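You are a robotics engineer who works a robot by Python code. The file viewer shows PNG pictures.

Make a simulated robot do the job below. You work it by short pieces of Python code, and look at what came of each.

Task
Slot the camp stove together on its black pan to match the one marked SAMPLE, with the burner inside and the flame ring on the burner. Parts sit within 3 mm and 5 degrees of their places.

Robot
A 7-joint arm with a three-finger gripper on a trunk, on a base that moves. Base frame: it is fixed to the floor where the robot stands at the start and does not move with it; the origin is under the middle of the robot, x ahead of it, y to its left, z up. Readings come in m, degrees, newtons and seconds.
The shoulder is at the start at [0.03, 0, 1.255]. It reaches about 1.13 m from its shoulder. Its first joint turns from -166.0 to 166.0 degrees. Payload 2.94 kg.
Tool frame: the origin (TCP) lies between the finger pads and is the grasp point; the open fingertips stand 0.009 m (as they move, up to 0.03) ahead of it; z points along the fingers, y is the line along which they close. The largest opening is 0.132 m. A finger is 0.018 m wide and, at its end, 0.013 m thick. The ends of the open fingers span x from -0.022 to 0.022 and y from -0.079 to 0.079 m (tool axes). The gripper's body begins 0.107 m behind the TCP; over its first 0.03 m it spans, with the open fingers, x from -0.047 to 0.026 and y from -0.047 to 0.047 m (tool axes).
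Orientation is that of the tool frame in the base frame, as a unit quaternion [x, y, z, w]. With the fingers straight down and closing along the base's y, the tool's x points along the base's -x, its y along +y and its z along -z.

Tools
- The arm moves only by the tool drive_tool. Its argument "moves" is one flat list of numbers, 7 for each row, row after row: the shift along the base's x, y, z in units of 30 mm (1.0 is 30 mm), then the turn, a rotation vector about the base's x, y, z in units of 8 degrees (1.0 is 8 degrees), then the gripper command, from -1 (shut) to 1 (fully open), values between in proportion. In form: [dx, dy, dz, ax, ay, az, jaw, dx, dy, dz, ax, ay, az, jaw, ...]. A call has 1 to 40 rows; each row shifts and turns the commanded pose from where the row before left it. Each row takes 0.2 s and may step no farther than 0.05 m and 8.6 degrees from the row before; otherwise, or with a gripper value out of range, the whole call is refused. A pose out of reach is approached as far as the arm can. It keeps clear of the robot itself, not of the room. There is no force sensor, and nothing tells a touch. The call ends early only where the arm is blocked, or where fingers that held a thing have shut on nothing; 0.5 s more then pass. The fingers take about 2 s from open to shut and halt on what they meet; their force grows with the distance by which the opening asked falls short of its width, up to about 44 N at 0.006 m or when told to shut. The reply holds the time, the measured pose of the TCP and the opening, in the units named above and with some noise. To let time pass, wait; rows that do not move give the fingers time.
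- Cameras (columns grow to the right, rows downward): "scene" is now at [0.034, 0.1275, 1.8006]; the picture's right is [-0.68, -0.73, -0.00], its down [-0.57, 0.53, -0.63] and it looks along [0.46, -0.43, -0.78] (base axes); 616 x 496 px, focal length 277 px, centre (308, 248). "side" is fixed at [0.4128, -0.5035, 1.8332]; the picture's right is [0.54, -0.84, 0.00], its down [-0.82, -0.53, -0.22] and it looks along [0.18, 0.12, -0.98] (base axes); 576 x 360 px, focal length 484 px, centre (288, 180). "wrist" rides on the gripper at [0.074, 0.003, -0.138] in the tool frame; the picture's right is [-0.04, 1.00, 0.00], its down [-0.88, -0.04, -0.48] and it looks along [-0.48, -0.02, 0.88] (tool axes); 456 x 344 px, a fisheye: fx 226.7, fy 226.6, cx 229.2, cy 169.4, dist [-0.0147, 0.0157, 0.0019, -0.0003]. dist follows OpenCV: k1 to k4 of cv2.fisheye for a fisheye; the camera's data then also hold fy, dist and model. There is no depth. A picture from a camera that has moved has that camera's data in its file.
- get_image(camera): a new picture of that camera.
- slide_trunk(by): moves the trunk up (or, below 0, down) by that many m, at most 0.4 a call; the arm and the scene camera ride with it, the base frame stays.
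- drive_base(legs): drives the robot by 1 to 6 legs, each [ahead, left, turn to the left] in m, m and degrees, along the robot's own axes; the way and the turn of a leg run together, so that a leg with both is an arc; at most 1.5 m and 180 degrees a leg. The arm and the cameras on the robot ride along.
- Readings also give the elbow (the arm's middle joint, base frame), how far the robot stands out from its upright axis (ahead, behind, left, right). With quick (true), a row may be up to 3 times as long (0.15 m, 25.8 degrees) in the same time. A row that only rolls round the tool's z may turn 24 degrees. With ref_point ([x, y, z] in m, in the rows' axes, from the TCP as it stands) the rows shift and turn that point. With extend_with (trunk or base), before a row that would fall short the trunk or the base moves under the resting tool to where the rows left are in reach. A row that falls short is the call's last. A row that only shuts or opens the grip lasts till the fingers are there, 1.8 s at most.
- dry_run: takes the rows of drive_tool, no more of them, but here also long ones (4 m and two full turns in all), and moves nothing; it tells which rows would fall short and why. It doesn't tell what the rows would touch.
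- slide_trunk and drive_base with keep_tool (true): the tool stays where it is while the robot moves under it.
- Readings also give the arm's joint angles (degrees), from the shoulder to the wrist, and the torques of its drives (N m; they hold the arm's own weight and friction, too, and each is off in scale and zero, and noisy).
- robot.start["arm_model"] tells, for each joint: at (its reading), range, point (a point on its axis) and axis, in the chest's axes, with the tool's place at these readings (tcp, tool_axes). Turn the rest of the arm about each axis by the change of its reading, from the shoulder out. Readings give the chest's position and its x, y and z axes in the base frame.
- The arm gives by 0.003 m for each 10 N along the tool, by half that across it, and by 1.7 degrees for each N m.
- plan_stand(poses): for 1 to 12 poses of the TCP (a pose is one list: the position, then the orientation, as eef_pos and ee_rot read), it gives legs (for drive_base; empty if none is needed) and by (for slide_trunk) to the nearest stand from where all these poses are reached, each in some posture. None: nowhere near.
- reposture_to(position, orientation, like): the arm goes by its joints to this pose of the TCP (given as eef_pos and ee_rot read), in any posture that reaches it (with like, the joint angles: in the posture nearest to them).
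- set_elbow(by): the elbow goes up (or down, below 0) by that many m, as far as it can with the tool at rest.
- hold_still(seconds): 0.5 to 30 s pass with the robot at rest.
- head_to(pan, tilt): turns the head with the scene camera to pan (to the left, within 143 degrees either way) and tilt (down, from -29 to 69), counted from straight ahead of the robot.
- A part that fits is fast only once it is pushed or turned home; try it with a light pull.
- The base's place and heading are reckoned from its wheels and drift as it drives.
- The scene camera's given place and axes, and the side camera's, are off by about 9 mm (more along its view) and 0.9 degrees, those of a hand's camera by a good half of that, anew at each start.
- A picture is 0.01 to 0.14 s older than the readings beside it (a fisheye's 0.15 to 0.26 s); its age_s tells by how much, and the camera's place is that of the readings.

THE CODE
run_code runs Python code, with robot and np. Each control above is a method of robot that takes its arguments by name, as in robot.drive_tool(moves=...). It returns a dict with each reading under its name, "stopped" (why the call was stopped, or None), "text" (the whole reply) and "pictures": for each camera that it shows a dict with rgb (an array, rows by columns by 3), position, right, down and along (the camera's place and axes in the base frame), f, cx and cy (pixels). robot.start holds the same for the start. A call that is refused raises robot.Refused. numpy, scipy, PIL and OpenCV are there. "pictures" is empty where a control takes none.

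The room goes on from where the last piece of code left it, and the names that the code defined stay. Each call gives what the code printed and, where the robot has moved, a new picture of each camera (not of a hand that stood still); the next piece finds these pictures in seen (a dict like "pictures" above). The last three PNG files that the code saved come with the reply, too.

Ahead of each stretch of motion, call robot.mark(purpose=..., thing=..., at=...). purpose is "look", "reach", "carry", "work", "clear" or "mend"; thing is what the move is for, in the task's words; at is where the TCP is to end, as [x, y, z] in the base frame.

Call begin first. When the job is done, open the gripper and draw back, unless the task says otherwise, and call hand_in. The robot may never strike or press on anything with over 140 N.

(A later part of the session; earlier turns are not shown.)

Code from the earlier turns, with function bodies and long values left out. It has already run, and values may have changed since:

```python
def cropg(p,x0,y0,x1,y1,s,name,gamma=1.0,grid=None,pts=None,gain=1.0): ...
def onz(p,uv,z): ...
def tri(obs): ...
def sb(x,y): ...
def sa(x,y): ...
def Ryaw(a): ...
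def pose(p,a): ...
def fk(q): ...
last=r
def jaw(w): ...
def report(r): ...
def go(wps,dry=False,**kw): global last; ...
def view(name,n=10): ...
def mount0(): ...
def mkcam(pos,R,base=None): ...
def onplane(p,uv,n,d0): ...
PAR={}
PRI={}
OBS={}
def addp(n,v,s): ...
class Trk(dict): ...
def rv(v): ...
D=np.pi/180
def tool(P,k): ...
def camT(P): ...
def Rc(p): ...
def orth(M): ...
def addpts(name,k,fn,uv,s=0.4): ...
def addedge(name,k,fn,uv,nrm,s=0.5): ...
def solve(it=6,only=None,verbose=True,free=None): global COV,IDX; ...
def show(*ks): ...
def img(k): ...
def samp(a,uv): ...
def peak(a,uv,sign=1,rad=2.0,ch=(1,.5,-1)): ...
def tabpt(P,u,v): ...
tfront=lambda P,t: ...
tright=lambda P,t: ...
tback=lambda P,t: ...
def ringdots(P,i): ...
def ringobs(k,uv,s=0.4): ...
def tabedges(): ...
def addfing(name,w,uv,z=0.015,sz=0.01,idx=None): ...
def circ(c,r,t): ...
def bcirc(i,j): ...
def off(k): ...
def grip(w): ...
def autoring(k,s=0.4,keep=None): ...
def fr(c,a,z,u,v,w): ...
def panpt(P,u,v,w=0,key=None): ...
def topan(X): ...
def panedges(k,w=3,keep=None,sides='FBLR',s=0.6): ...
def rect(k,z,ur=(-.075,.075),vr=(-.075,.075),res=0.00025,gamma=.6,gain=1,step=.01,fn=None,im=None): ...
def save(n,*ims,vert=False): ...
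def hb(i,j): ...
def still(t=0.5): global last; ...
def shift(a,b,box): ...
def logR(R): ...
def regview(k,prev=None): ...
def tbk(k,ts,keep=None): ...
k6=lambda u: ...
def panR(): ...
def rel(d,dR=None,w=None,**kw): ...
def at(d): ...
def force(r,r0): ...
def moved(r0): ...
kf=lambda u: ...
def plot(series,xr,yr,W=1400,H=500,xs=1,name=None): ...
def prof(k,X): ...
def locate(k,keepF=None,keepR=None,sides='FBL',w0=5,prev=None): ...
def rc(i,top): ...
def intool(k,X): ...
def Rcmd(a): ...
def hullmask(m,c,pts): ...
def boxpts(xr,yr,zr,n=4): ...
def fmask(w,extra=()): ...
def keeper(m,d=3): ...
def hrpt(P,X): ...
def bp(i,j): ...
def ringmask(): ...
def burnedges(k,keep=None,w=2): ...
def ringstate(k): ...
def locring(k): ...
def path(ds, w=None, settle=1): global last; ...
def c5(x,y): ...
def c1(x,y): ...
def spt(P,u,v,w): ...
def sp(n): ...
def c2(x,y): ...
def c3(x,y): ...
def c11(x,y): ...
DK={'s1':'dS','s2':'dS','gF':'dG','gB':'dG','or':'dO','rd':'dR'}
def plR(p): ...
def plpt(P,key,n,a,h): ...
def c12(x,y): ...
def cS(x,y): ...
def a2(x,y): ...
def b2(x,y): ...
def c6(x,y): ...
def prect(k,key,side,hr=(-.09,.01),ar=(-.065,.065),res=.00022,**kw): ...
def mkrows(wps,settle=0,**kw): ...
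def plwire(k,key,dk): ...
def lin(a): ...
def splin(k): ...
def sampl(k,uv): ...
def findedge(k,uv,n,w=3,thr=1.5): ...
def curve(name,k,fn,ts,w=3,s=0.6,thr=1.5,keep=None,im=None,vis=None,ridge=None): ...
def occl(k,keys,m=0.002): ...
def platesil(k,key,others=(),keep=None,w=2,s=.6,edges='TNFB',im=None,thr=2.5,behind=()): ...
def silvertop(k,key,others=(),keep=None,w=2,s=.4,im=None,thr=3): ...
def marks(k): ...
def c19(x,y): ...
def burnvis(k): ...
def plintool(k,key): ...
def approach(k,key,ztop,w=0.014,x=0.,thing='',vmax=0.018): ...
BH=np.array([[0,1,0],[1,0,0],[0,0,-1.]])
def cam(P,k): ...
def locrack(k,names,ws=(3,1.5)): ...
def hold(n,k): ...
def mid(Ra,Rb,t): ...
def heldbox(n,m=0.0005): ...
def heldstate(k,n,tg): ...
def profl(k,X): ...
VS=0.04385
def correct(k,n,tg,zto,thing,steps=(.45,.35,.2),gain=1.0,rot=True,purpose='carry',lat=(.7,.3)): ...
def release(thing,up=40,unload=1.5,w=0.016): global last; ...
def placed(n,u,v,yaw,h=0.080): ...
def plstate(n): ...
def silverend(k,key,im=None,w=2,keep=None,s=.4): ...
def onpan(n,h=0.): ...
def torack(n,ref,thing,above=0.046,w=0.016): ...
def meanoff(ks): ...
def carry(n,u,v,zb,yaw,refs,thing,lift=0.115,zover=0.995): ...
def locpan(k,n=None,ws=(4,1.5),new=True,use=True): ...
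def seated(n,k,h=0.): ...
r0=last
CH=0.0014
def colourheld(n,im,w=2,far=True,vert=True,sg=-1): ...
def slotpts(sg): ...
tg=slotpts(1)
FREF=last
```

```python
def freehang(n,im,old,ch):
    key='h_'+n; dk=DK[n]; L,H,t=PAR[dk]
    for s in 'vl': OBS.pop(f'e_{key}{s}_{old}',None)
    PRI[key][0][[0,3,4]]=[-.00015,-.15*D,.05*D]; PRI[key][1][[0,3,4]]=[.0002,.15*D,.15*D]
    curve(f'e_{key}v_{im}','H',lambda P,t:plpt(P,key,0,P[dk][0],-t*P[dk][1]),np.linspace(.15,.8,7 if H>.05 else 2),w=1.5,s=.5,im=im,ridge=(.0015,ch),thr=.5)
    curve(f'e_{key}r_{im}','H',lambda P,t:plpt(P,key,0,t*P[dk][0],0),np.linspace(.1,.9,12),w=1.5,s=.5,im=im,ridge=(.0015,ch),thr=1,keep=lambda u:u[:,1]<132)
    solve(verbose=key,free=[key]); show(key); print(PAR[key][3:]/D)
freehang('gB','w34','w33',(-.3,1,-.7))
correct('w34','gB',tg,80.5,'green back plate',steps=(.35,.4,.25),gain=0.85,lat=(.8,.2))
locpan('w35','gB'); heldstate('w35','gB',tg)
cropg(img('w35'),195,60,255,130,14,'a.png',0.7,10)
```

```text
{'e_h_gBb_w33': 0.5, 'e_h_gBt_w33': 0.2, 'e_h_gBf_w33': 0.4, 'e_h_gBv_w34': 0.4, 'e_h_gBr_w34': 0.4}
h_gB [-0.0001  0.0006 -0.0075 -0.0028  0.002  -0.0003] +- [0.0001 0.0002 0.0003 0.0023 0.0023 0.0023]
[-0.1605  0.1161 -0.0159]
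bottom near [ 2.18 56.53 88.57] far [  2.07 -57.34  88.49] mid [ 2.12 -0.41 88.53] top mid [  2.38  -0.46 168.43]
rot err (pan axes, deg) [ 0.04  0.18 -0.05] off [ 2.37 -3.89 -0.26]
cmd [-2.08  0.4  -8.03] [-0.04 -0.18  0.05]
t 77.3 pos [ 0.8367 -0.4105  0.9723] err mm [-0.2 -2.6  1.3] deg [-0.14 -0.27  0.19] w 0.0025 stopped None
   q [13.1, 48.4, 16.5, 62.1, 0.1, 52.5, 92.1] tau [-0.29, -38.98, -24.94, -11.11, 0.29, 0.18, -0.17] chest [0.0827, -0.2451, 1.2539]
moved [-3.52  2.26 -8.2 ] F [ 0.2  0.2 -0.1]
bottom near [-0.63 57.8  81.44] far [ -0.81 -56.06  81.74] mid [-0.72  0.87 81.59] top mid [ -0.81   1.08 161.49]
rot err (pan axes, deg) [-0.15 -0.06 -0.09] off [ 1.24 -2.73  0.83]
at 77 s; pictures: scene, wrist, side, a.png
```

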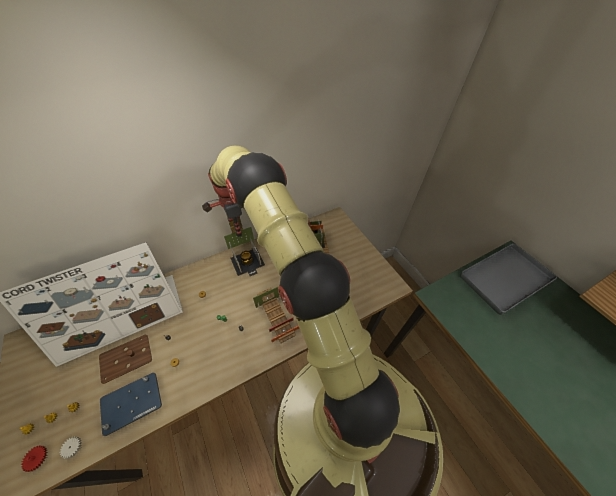

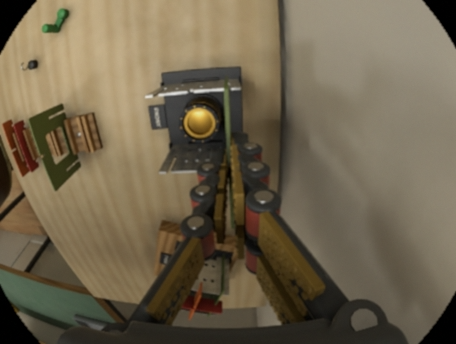

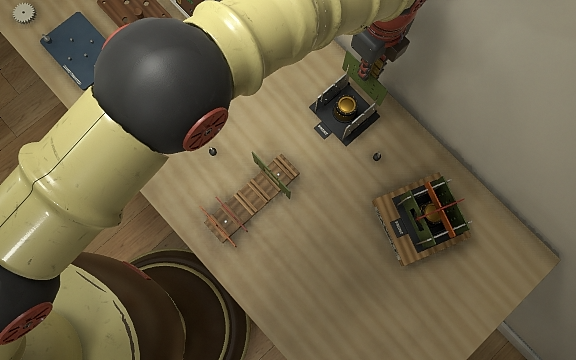

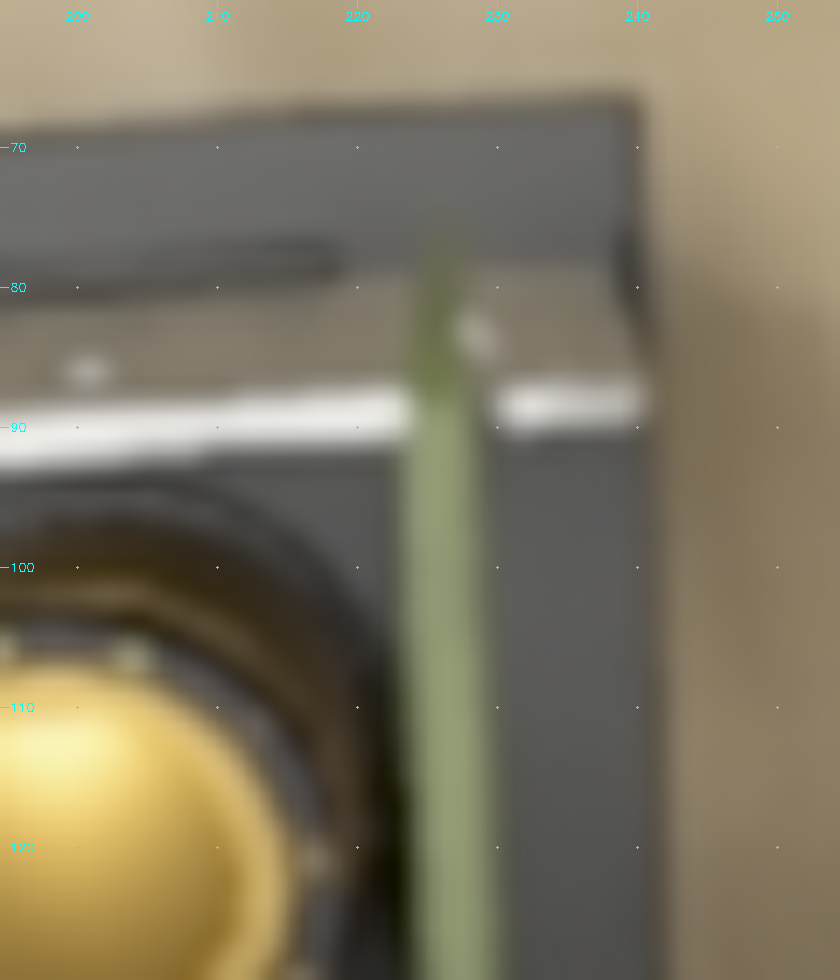

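```python
correct('w35','gB',tg,70,'green back plate',steps=(.08,.25,.37,.3),gain=0.65,lat=(1,),rot=False)
locpan('w36','gB'); b,e=heldstate('w36','gB',tg)
cropg(img('w36'),195,60,255,130,14,'a.png',0.7,10)
if abs(b[2]-70)<2.5 and np.abs(b[:2]).max()<1.2:
    correct('w36','gB',tg,43,'green back plate',steps=(.15,.25,.25,.22,.13),gain=0.6,lat=(1,),rot=False)
    locpan('w37','gB'); b,e=heldstate('w37','gB',tg)
    cropg(img('w37'),115,50,275,210,7,'b.png',0.6,10,[l for n in('s1','s2') for l in plwire('w37','p_'+n,'dS')])
```

```text
bottom near [-0.63 57.8  81.44] far [ -0.81 -56.06  81.74] mid [-0.72  0.87 81.59] top mid [ -0.81   1.08 161.49]
rot err (pan axes, deg) [-0.15 -0.06 -0.09] off [ 1.24 -2.73  0.83]
cmd [  0.47  -0.57 -11.59] [0. 0. 0.]
t 78.4 pos [ 0.8372 -0.4112  0.9608] err mm [ 0.  -2.6  1.4] deg [ 0.02 -0.29  0.19] w 0.0025 stopped None
   q [13.1, 49.2, 16.8, 61.7, 0.1, 51.7, 92.1] tau [-0.36, -38.85, -25.09, -11.09, 0.19, 0.14, -0.1] chest [0.0827, -0.2452, 1.2539]
moved [  0.67  -0.54 -11.5 ] F [ 0.1  0.3 -0. ]
bottom near [ 0.28 57.39 69.57] far [  0.27 -56.48  69.84] mid [ 0.27  0.45 69.71] top mid [  0.09   0.65 149.6 ]
rot err (pan axes, deg) [-0.14 -0.13 -0.01] off [ 1.66 -2.6   0.54]
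bottom near [ 0.28 57.39 69.57] far [  0.27 -56.48  69.84] mid [ 0.27  0.45 69.71] top mid [  0.09   0.65 149.6 ]
rot err (pan axes, deg) [-0.14 -0.13 -0.01] off [ 1.66 -2.6   0.54]
cmd [ -0.16  -0.27 -26.71] [0. 0. 0.]
t 79.8 pos [ 0.8365 -0.4125  0.9333] err mm [-0.4 -3.7  0.6] deg [-0.14 -0.27  0.19] w 0.0025 stopped None
   q [13.1, 51.1, 17.5, 61.0, 0.1, 49.8, 92.1] tau [-0.47, -39.26, -24.99, -10.92, 0.21, 0.16, -0.11] chest [0.0828, -0.2452, 1.2539]
moved [ -0.33  -1.44 -27.5 ] F [ 0.4  0.2 -0.3]
bottom near [-0.36 56.98 42.33] far [ -0.44 -56.88  42.64] mid [-0.4   0.05 42.48] top mid [ -0.49   0.26 122.38]
rot err (pan axes, deg) [-0.15 -0.06 -0.04] off [ 1.25 -2.71  0.02]
at 80 s; pictures: scene, wrist, side, a.png, b.png
```

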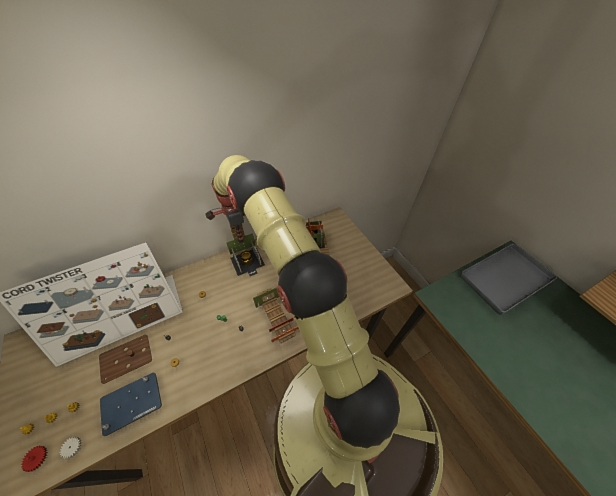

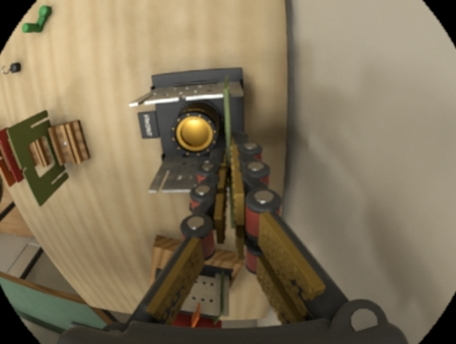

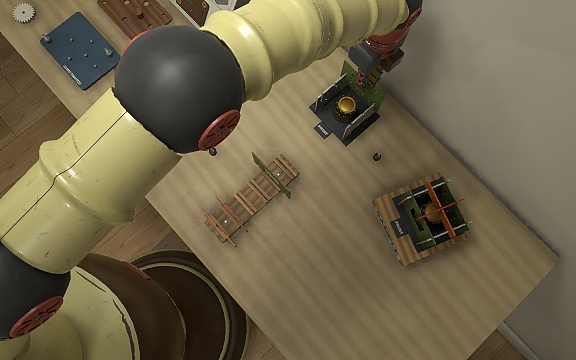

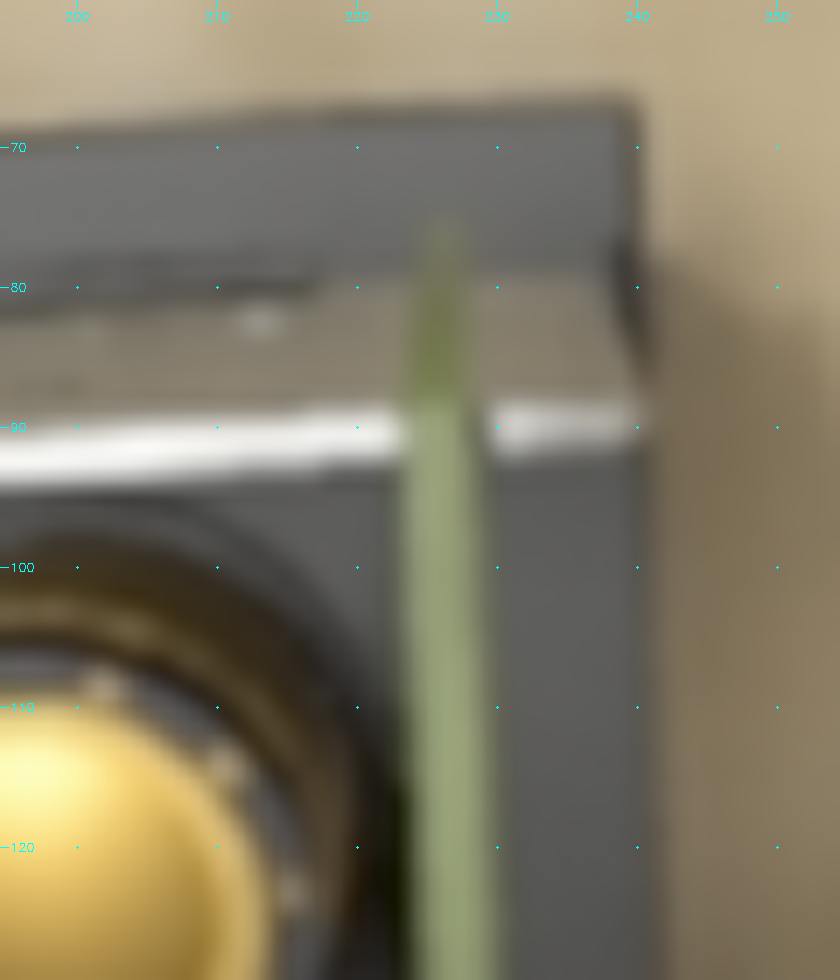

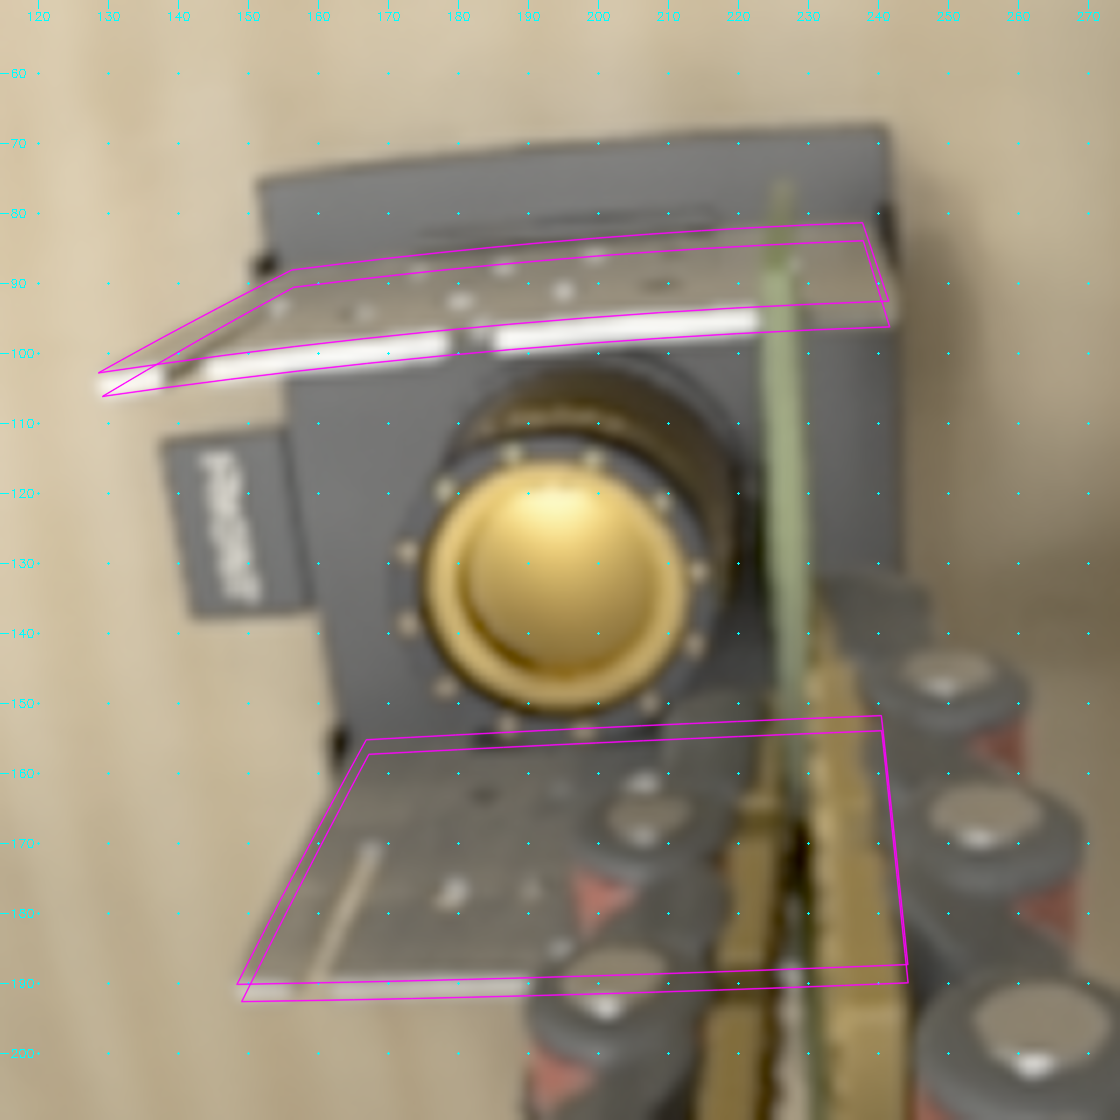

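```python
correct('w37','gB',tg,33,'green back plate',steps=(.25,.35,.4),gain=0.6,lat=(1,),rot=False,purpose='work')
locpan('w38','gB'); b,e=heldstate('w38','gB',tg)
if abs(b[2]-33)<2 and np.abs(b[:2]).max()<1.2 and np.linalg.norm(force(last,FREF))<3.5:
    correct('w38','gB',tg,-2.5,'green back plate',steps=(.16,.22,.22,.2,.13,.07),gain=0.6,lat=(1,),rot=False,purpose='work')
    locpan('w39','gB'); b,e=heldstate('w39','gB',tg)
    cropg(img('w39'),85,50,275,240,6,'b.png',0.6,10,[l for n in('s1','s2') for l in plwire('w39','p_'+n,'dS')])
```

```text
bottom near [-0.36 56.98 42.33] far [ -0.44 -56.88  42.64] mid [-0.4   0.05 42.48] top mid [ -0.49   0.26 122.38]
rot err (pan axes, deg) [-0.15 -0.06 -0.04] off [ 1.25 -2.71  0.02]
cmd [ 0.24 -0.03 -9.48] [0. 0. 0.]
t 80.7 pos [ 0.8371 -0.4111  0.9242] err mm [-0.1 -2.2  0.9] deg [-0.14 -0.27  0.19] w 0.0025 stopped None
   q [13.2, 52.0, 17.6, 60.5, 0.1, 49.4, 92.0] tau [-0.2, -39.2, -25.21, -11.08, 0.33, 0.17, -0.09] chest [0.0829, -0.2452, 1.2539]
moved [ 0.21  1.51 -9.1 ] F [ 0.3  0.2 -0.5]
bottom near [-0.93 56.94 33.47] far [ -1.   -56.92  33.79] mid [-0.96  0.01 33.63] top mid [ -0.97   0.24 113.52]
rot err (pan axes, deg) [-0.16 -0.   -0.04] off [ 0.54 -2.71  0.65]
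bottom near [-0.93 56.94 33.47] far [ -1.   -56.92  33.79] mid [-0.96  0.01 33.63] top mid [ -0.97   0.24 113.52]
rot err (pan axes, deg) [-0.16 -0.   -0.04] off [ 0.54 -2.71  0.65]
cmd [  0.58  -0.01 -36.13] [0. 0. 0.]
t 82.2 pos [ 0.8373 -0.4121  0.8907] err mm [-0.4 -3.   3.6] deg [ 0.   -0.45  0.19] w 0.0025 stopped None
   q [13.2, 55.0, 18.0, 58.8, 0.1, 47.6, 92.0] tau [-1.13, -35.9, -22.44, -9.73, 0.34, 0.0, -0.05] chest [0.0821, -0.2449, 1.2541]
moved [  0.46  -0.91 -33.5 ] F [-0.3 -0.6  4.5]
bottom near [ 0.24 57.03  0.24] far [  0.32 -56.83   0.5 ] mid [0.28 0.1  0.37] top mid [-0.05  0.28 80.27]
rot err (pan axes, deg) [-0.13 -0.24  0.04] off [ 0.85 -2.66  3.52]
at 82 s; pictures: scene, wrist, side, b.png
```

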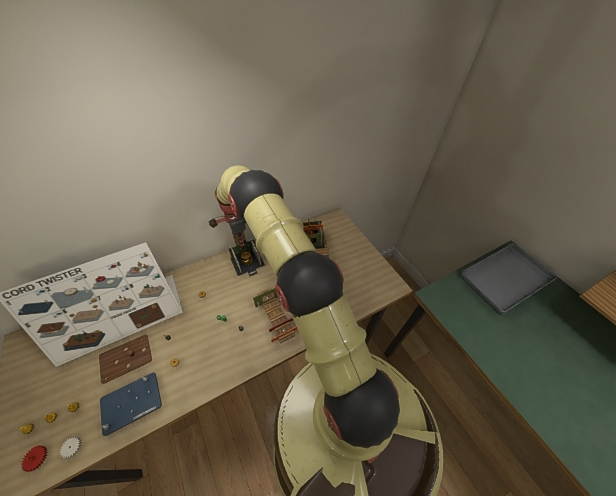

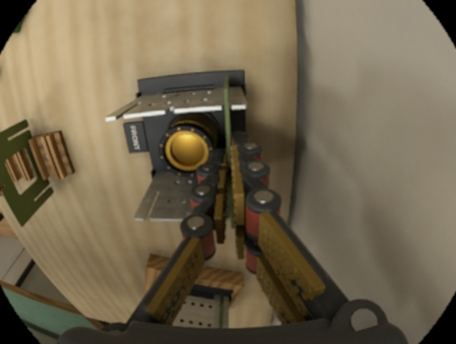

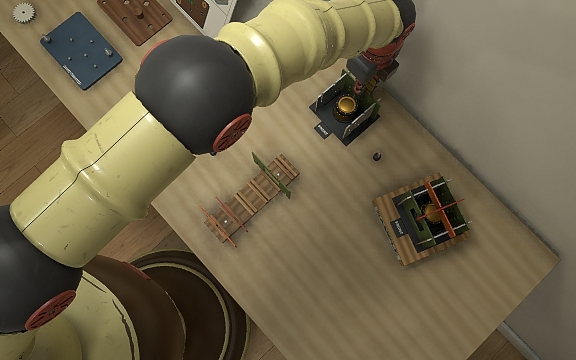

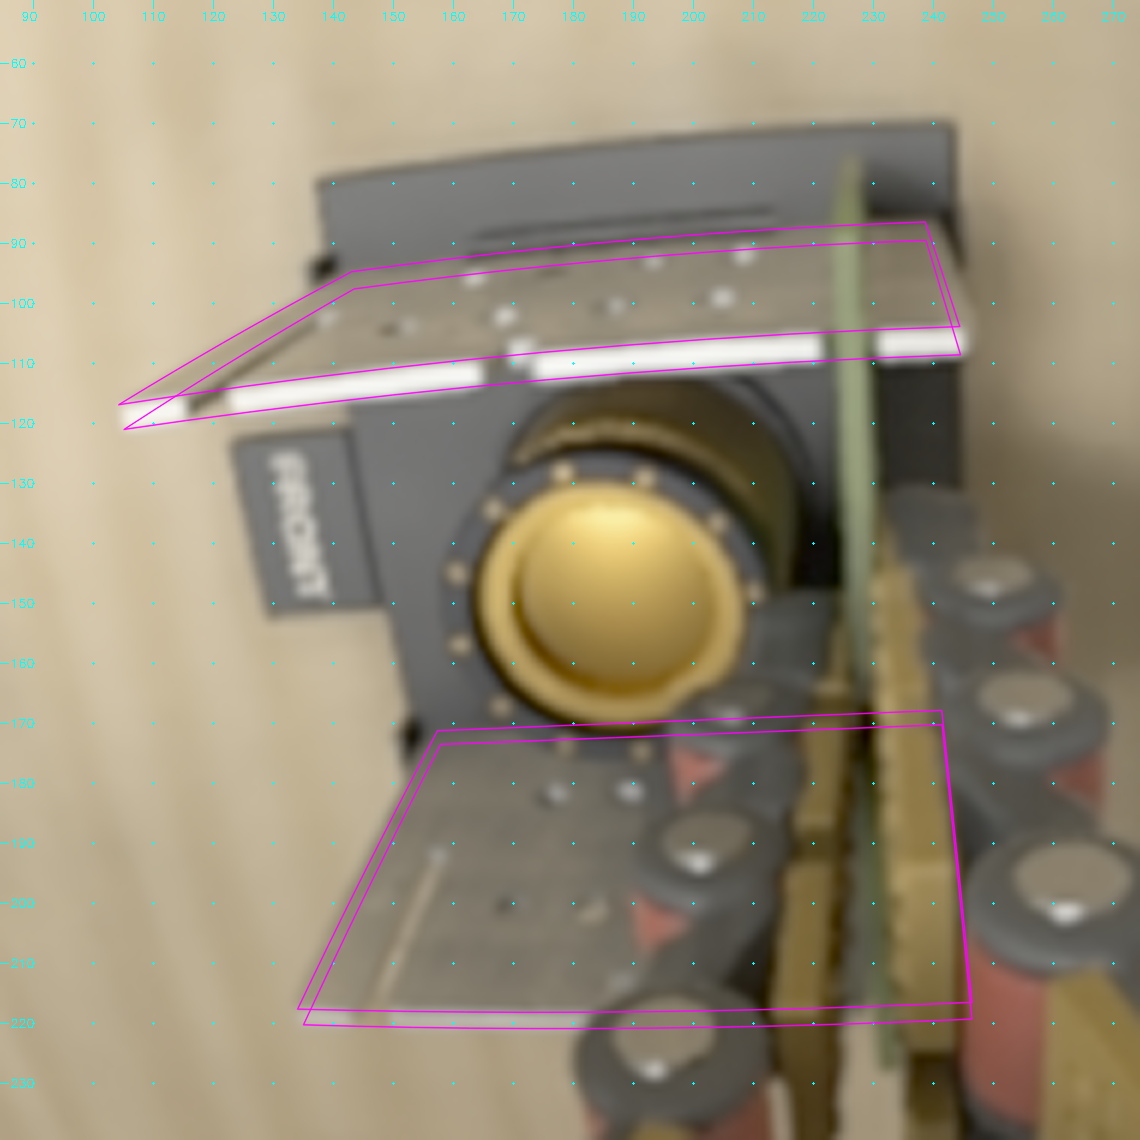

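```python
release('green back plate',unload=1.5)
placed('gB',*tg,0); locpan('w40')
cropg(img('w40'),115,50,275,210,7,'a.png',0.6,10,plwire('w40','p_gB','dG'))
torack('gF','w33','green window plate')
view('w41'); regview('w41'); solve(verbose=False,it=2,free=['v_w41'])
locrack('w41',['gF','or','rd']); locpan('w41',new=False,ws=(2.5,1.5),use=False); solve(verbose='w41',it=3)
plintool('w41','k_gF'); print(off('w41')[0]*1000)
cropg(img('w41'),60,60,456,240,4.5,'b.png',0.7,10,marks('w41'))
```

```text
t 84.1 pos [ 0.8374 -0.4125  0.93  ] err mm [-0.3 -3.4  1.4] deg [ 0.11 -0.22  0.19] w 0.0163 stopped None
   q [13.2, 51.7, 17.5, 60.4, 0.1, 49.9, 92.0] tau [-0.14, -38.41, -25.37, -11.04, 0.2, 0.28, -0.13] chest [0.0824, -0.245, 1.254]
t 87.3 pos [ 0.5834 -0.3532  0.9363] err mm [ 1.9 -2.7  2. ] deg [ 0.   -0.4   0.48] w 0.0163 stopped None
   q [13.1, 18.5, 35.5, 101.4, -0.2, 24.3, 91.4] tau [-0.46, -25.04, -19.24, -6.51, 0.18, 0.34, -0.06] chest [0.0794, -0.2442, 1.2528]
{'rd_w41': 0.7, 'tf_w41': 0.1, 'e_k_gFT-1_w41': 0.4, 'e_k_gFN-1_w41': 0.2, 'e_k_gFF1_w41': 0.2, 'e_k_gFB1_w41': 0.2, 'e_k_orT-1_w41': 0.3, 'e_k_orN-1_w41': 0.1, 'e_k_orF1_w41': 0.2, 'e_k_orB1_w41': 1.1, 'e_k_rdT-1_w41': 0.4, 'e_k_rdN-1_w41': 0.1, 'e_k_rdF1_w41': 0.3, 'e_k_rdB1_w41': 0.5, 'panF_w41': 0.4, 'panL_w41': 0.1, 'panR_w41': 0.3}
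k_gF in tool [ 0.4899  0.3682 48.7273] along [57.2955  0.1464 -0.1062] up [ -0.1069   0.2838 -57.295 ]
[ 0.9877 -3.5933  2.3835]
at 87 s; pictures: scene, wrist, side, a.png, b.png
```

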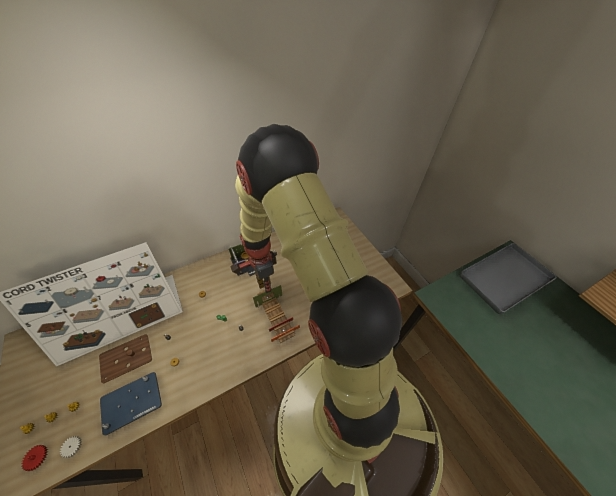

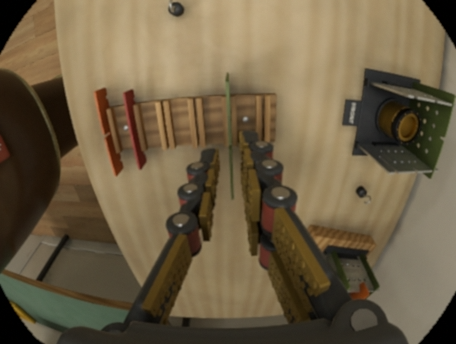

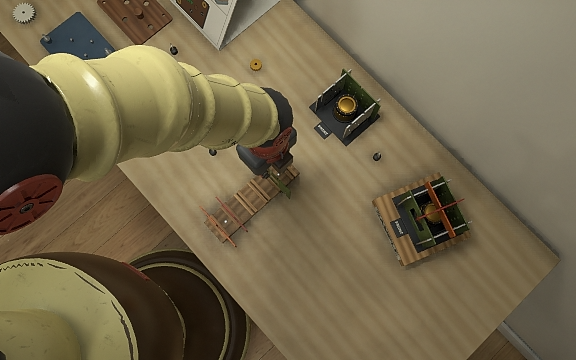

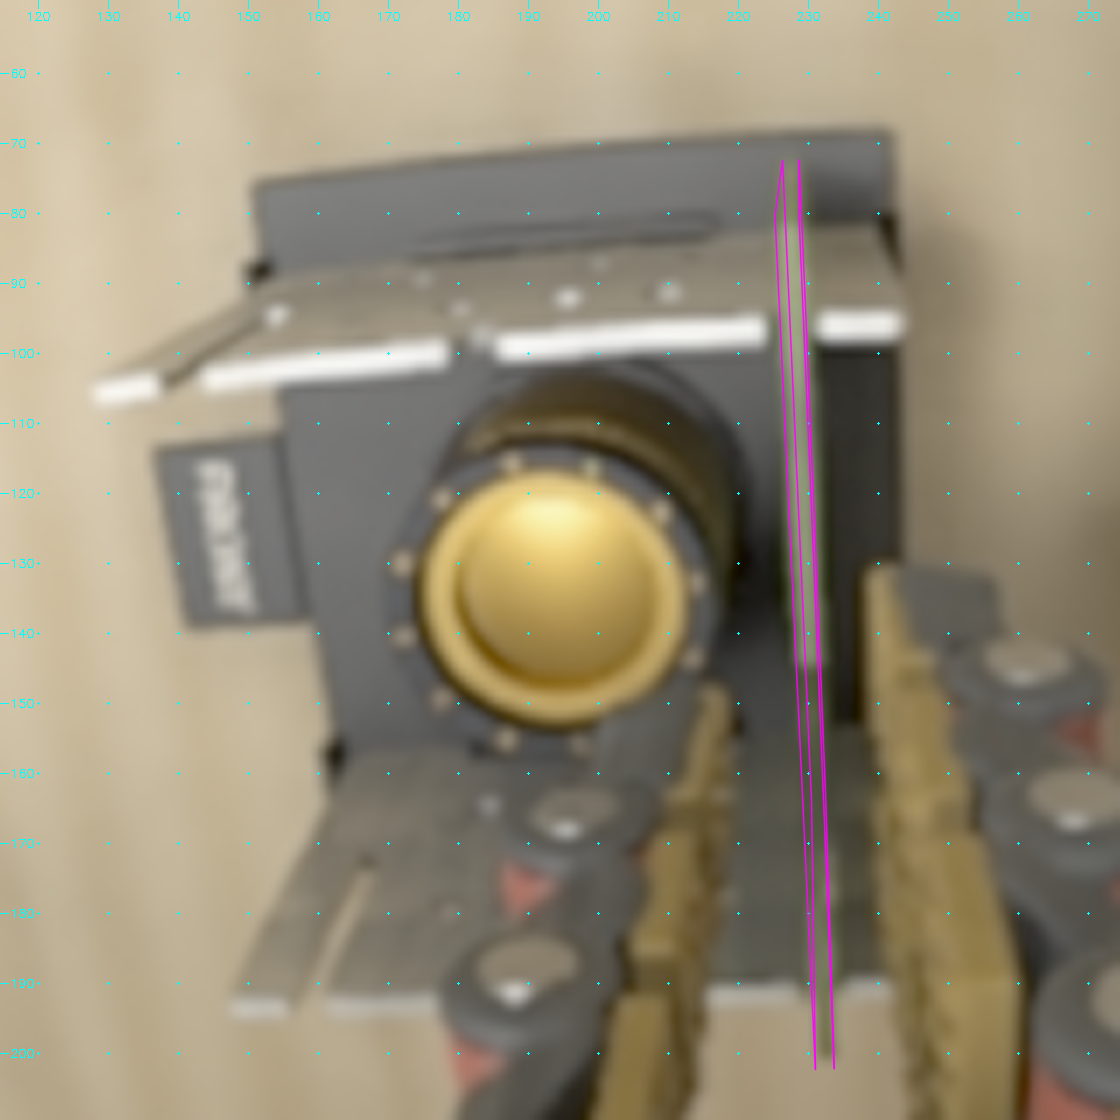

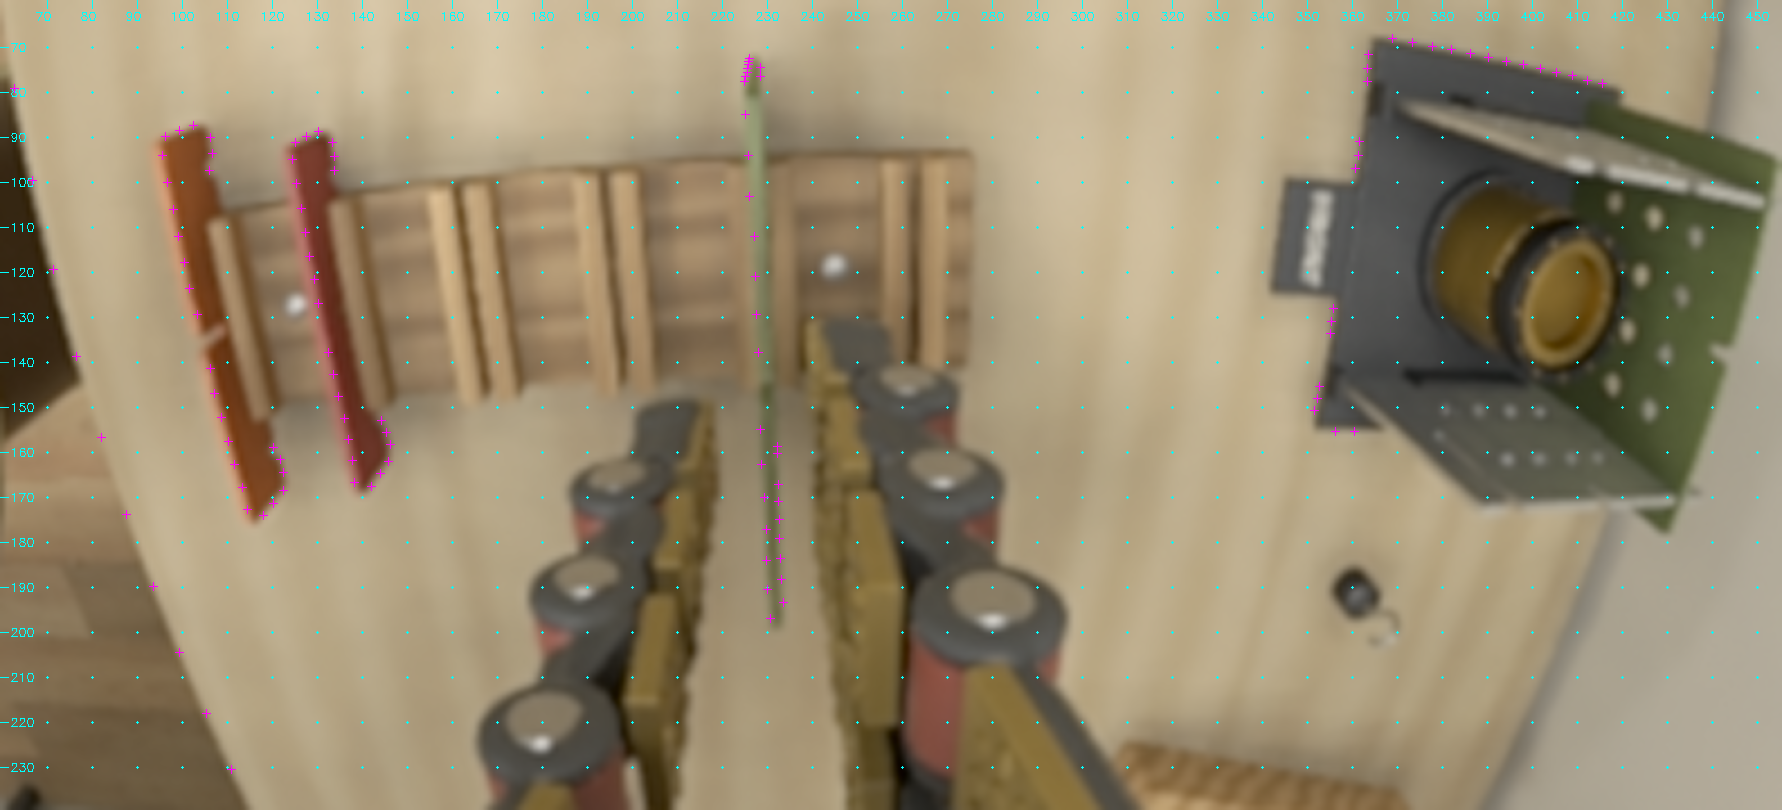

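```python
approach('w41','k_gF',0.011,w=0.016,thing='green window plate')
r0=last; grip(0.0); print(moved(r0),force(last,r0))
view('w42'); regview('w42'); solve(verbose=False,it=2,free=['v_w42'])
locrack('w42',['or','rd']); locpan('w42',new=False,ws=(2.5,1.5),use=False); hold('gF','w42'); solve(verbose=False,free=['h_gF']); show('h_gF')
for w in (2,1.5): colourheld('gF','w42',w); solve(verbose='h_gF',free=['h_gF','v_w42'])
show('h_gF'); print(PAR['h_gF'][3:]/D)
assert 0.001<last['gripper_width']<0.004 and abs(PAR['h_gF'][1])<0.004
tg=slotpts(-1)
carry('gF',*tg,0.086,-90,['w34','w35','w36','w37'],'green window plate',lift=0.11,zover=1.0)
locpan('w43','gF'); FREF=last
freehang('gF','w43','w42',(-.3,1,-.7))
heldstate('w43','gF',tg)
cropg(img('w43'),185,50,335,200,7,'b.png',0.6,10,marks('w43'))
cropg(img('w43'),195,60,255,130,14,'a.png',0.7,10)
```

```text
d [  0.4514   0.313  -37.7283] dR [ 0.1102 -0.0379 -0.1465]
t 88.7 pos [ 0.5847 -0.3528  0.8979] err mm [ 2.7 -2.6  1.3] deg [-0.18 -0.27  0.62] w 0.0163 stopped None
   q [13.1, 22.4, 37.2, 99.3, -0.3, 20.8, 91.5] tau [-0.09, -25.46, -18.83, -5.94, 0.29, 0.17, -0.11] chest [0.0796, -0.2441, 1.2528]
[  1.15   0.73 -38.4 ] [0.2 0.2 0.2]
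t 89.8 pos [ 0.5841 -0.3536  0.8985] err mm [ 2.1 -3.4  1.9] deg [-0.23 -0.02 -0.02] w 0.0023 stopped None
   q [13.1, 22.4, 37.1, 99.3, -0.3, 21.0, 91.9] tau [-0.42, -25.35, -19.86, -6.71, 0.2, 0.11, -0.08] chest [0.0796, -0.2442, 1.2528]
[-0.37 -0.93  0.6 ] [-0.8 -0.2 -0.5]
h_gF [-0.     -0.0004 -0.0104  0.     -0.      0.0029] +- [0.001  0.0005 0.0003 0.0175 0.0175 0.0026]
{'e_h_gFv_w42': 0.2, 'e_h_gFb_w42': 0.0, 'e_h_gFt_w42': 0.1, 'e_h_gFf_w42': 0.0, 'e_h_gFl_w42': 0.4}
{'e_h_gFv_w42': 0.2, 'e_h_gFb_w42': 0.2, 'e_h_gFt_w42': 0.2, 'e_h_gFf_w42': 0.0, 'e_h_gFl_w42': 0.4}
h_gF [ 0.0001 -0.0003 -0.0104 -0.0019  0.0124  0.0034] +- [0.0001 0.0002 0.0003 0.0025 0.0046 0.0026]
[-0.1109  0.7098  0.195 ]
slots [[-35.8806 -44.3053  80.3983]
 [-36.2452  43.455   80.1901]]
t 92.2 pos [ 0.7677 -0.3923  0.9801] err mm [-0.1 -3.2  1.2] deg [ 0.07 -0.14  0.27] w 0.0023 stopped None
   q [12.9, 36.7, 23.2, 74.3, 0.1, 45.6, 92.3] tau [0.06, -34.09, -23.9, -10.89, 0.27, 0.19, -0.17] chest [0.0821, -0.2451, 1.2537]
{'e_h_gFb_w42': 0.3, 'e_h_gFt_w42': 0.1, 'e_h_gFf_w42': 0.0, 'e_h_gFv_w43': 0.7, 'e_h_gFr_w43': 0.2}
h_gF [-0.0001 -0.0003 -0.0104 -0.0036  0.0005  0.0035] +- [0.0001 0.0002 0.0003 0.0023 0.0023 0.0023]
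[-0.204   0.0266  0.1984]
bottom near [-0.09 57.01 87.3 ] far [ -0.28 -56.87  86.89] mid [-0.18  0.07 87.09] top mid [ -0.14  -0.22 167.07]
rot err (pan axes, deg) [ 0.21  0.03 -0.1 ] off [ 1.58 -3.55  1.55]
at 92 s; pictures: scene, wrist, side, b.png, a.png
```

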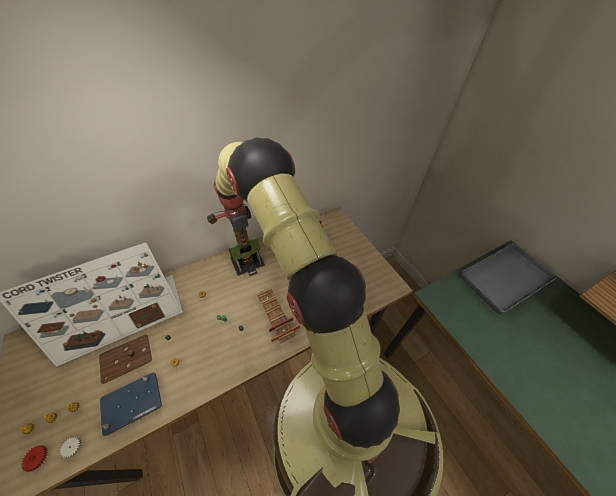

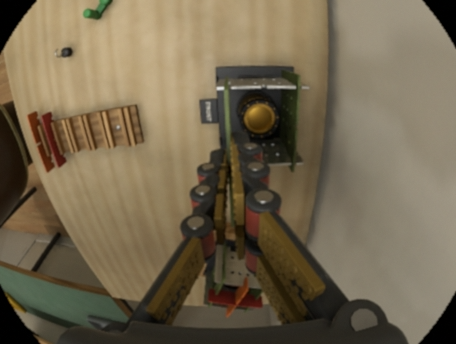

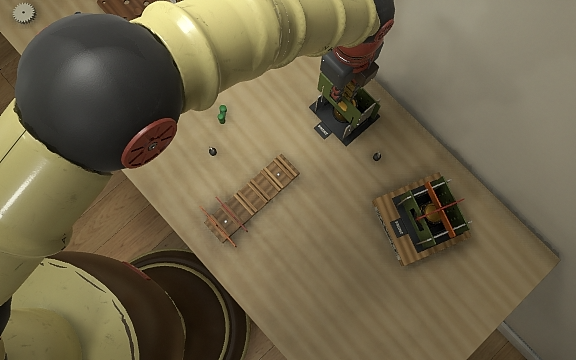

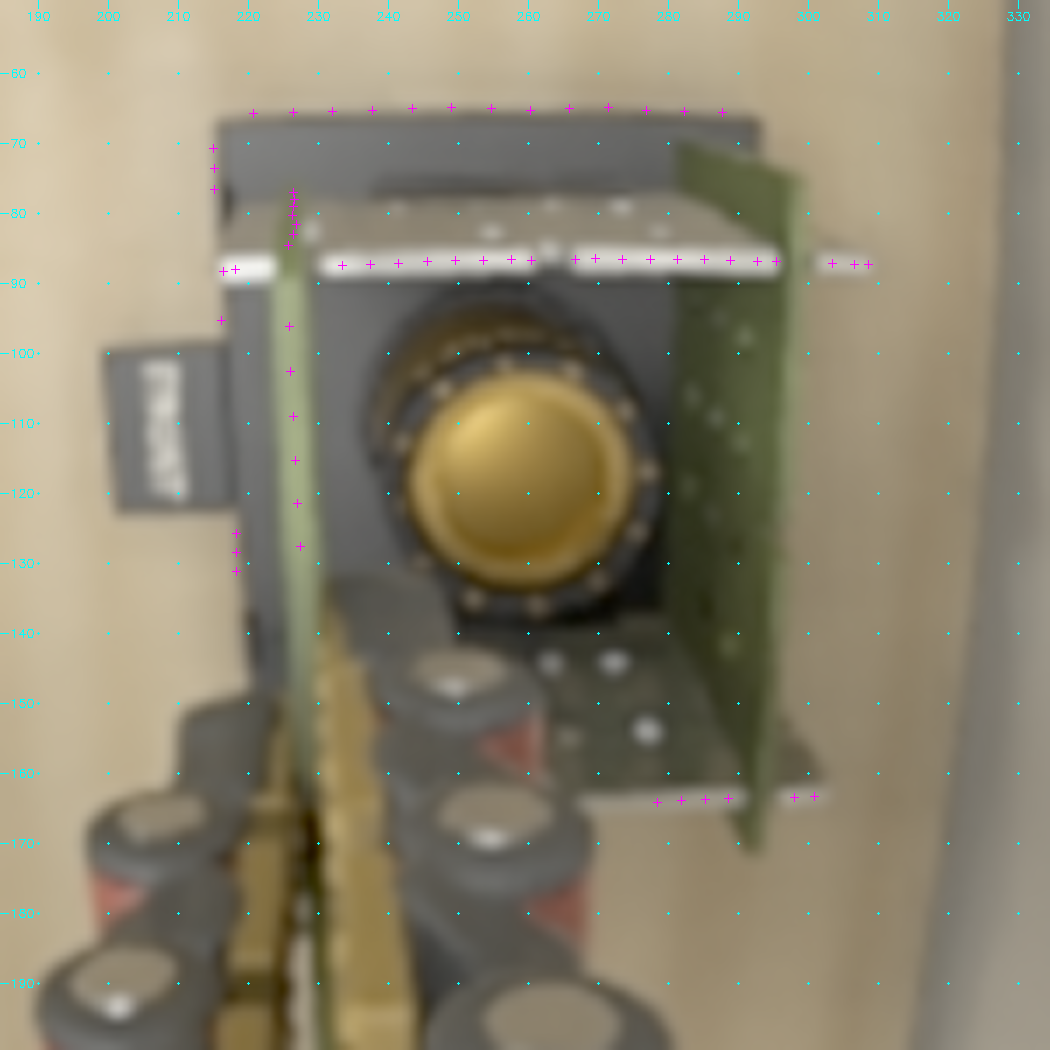

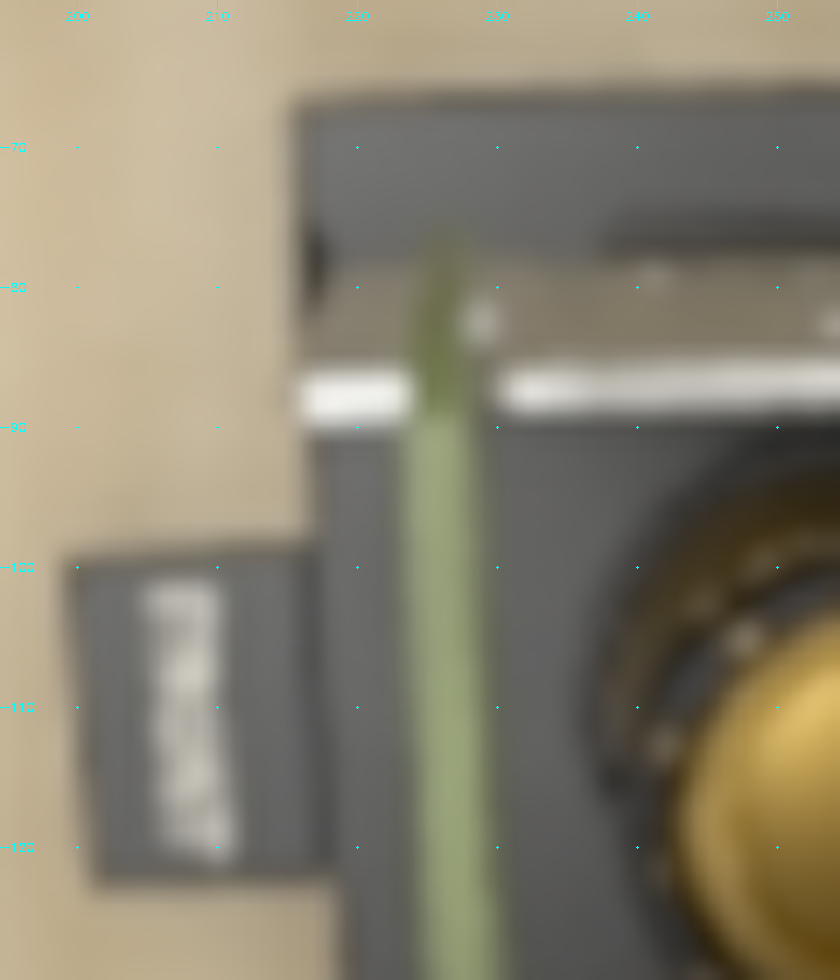

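```python
tg=np.array([-0.036,-0.0002])
def ok(b,z): return abs(b[2]-z)<2.5 and np.abs(b[:2]).max()<1.3 and np.linalg.norm(force(last,FREF))<3.5
correct('w43','gF',tg,73,'green window plate',steps=(.25,.25,.25,.25),gain=0.6,lat=(1,),rot=False,purpose='work')
locpan('w44','gF'); b,e=heldstate('w44','gF',tg); k='w44'
if ok(b,73):
    correct('w44','gF',tg,34,'green window plate',steps=(.15,.22,.22,.16,.09,.08,.08),gain=0.6,lat=(1,),rot=False,purpose='work')
    locpan('w45','gF'); b,e=heldstate('w45','gF',tg); k='w45'
    if ok(b,34):
        correct('w45','gF',tg,-2.5,'green window plate',steps=(.16,.22,.22,.2,.13,.07),gain=0.6,lat=(1,),rot=False,purpose='work')
        locpan('w46','gF'); b,e=heldstate('w46','gF',tg); k='w46'
cropg(img(k),175,50,365,240,6,'b.png',0.6,10,[l for n in('s1','s2','gB') for l in plwire(k,'p_'+n,DK[n])])
```

```text
bottom near [-0.15 56.79 87.3 ] far [ -0.34 -57.1   86.89] mid [-0.25 -0.16 87.09] top mid [ -0.2   -0.45 167.07]
rot err (pan axes, deg) [ 0.21  0.03 -0.1 ] off [ 1.58 -3.55  1.55]
cmd [  0.15   0.09 -14.09] [-0. -0.  0.]
t 93.5 pos [ 0.7689 -0.3922  0.9667] err mm [ 0.9 -3.1  1.9] deg [ 0.07 -0.14  0.27] w 0.0023 stopped None
   q [12.8, 37.8, 23.6, 73.8, 0.1, 44.6, 92.4] tau [-0.48, -34.95, -23.45, -9.93, 0.26, 0.21, -0.13] chest [0.0823, -0.2452, 1.2537]
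moved [  1.13   0.41 -13.4 ] F [ 1.  -0.4 -0.4]
bottom near [ 0.71 57.29 71.6 ] far [  0.56 -56.6   71.22] mid [ 0.64  0.34 71.41] top mid [  0.65   0.07 151.39]
rot err (pan axes, deg) [ 0.19  0.01 -0.07] off [ 2.28 -3.12 -0.04]
bottom near [ 0.71 57.29 71.6 ] far [  0.56 -56.6   71.22] mid [ 0.64  0.34 71.41] top mid [  0.65   0.07 151.39]
rot err (pan axes, deg) [ 0.19  0.01 -0.07] off [ 2.28 -3.12 -0.04]
cmd [ -0.38  -0.21 -37.41] [-0. -0.  0.]
t 95.4 pos [ 0.7682 -0.3917  0.9282] err mm [ 0.6 -2.5  0.8] deg [ 0.07 -0.14  0.27] w 0.0023 stopped None
   q [12.8, 40.7, 24.7, 72.6, 0.0, 41.7, 92.5] tau [-0.5, -35.35, -23.04, -9.58, 0.28, 0.11, -0.14] chest [0.0825, -0.2452, 1.2537]
moved [ -0.81   0.3  -38.5 ] F [ 1.1 -0.4 -0.3]
bottom near [ 0.14 57.5  35.82] far [ -0.15 -56.39  34.76] mid [-0.01  0.55 35.29] top mid [ -0.11  -0.19 115.26]
rot err (pan axes, deg) [ 0.53 -0.07 -0.15] off [ 1.89 -3.24  1.24]
bottom near [ 0.14 57.5  35.82] far [ -0.15 -56.39  34.76] mid [-0.01  0.55 35.29] top mid [ -0.11  -0.19 115.26]
rot err (pan axes, deg) [ 0.53 -0.07 -0.15] off [ 1.89 -3.24  1.24]
cmd [  0.    -0.33 -37.79] [-0.  0.  0.]
t 97.0 pos [ 0.7688 -0.3919  0.8937] err mm [ 1.3 -2.4  4.1] deg [-0.   -0.04  0.27] w 0.0023 stopped None
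   q [12.9, 43.7, 25.5, 71.1, 0.0, 39.5, 92.5] tau [-0.08, -31.83, -21.0, -8.9, 0.2, -0.06, -0.17] chest [0.0807, -0.2449, 1.2548]
moved [  0.63  -0.04 -34.5 ] F [0.  0.1 4.8]
bottom near [-0.23 56.93  0.14] far [ -0.39 -56.96  -0.22] mid [-0.31 -0.01 -0.04] top mid [-0.1  -0.27 79.94]
rot err (pan axes, deg) [ 0.18  0.15 -0.08] off [ 1.93 -2.92  3.7 ]
at 97 s; pictures: scene, wrist, side, b.png
```

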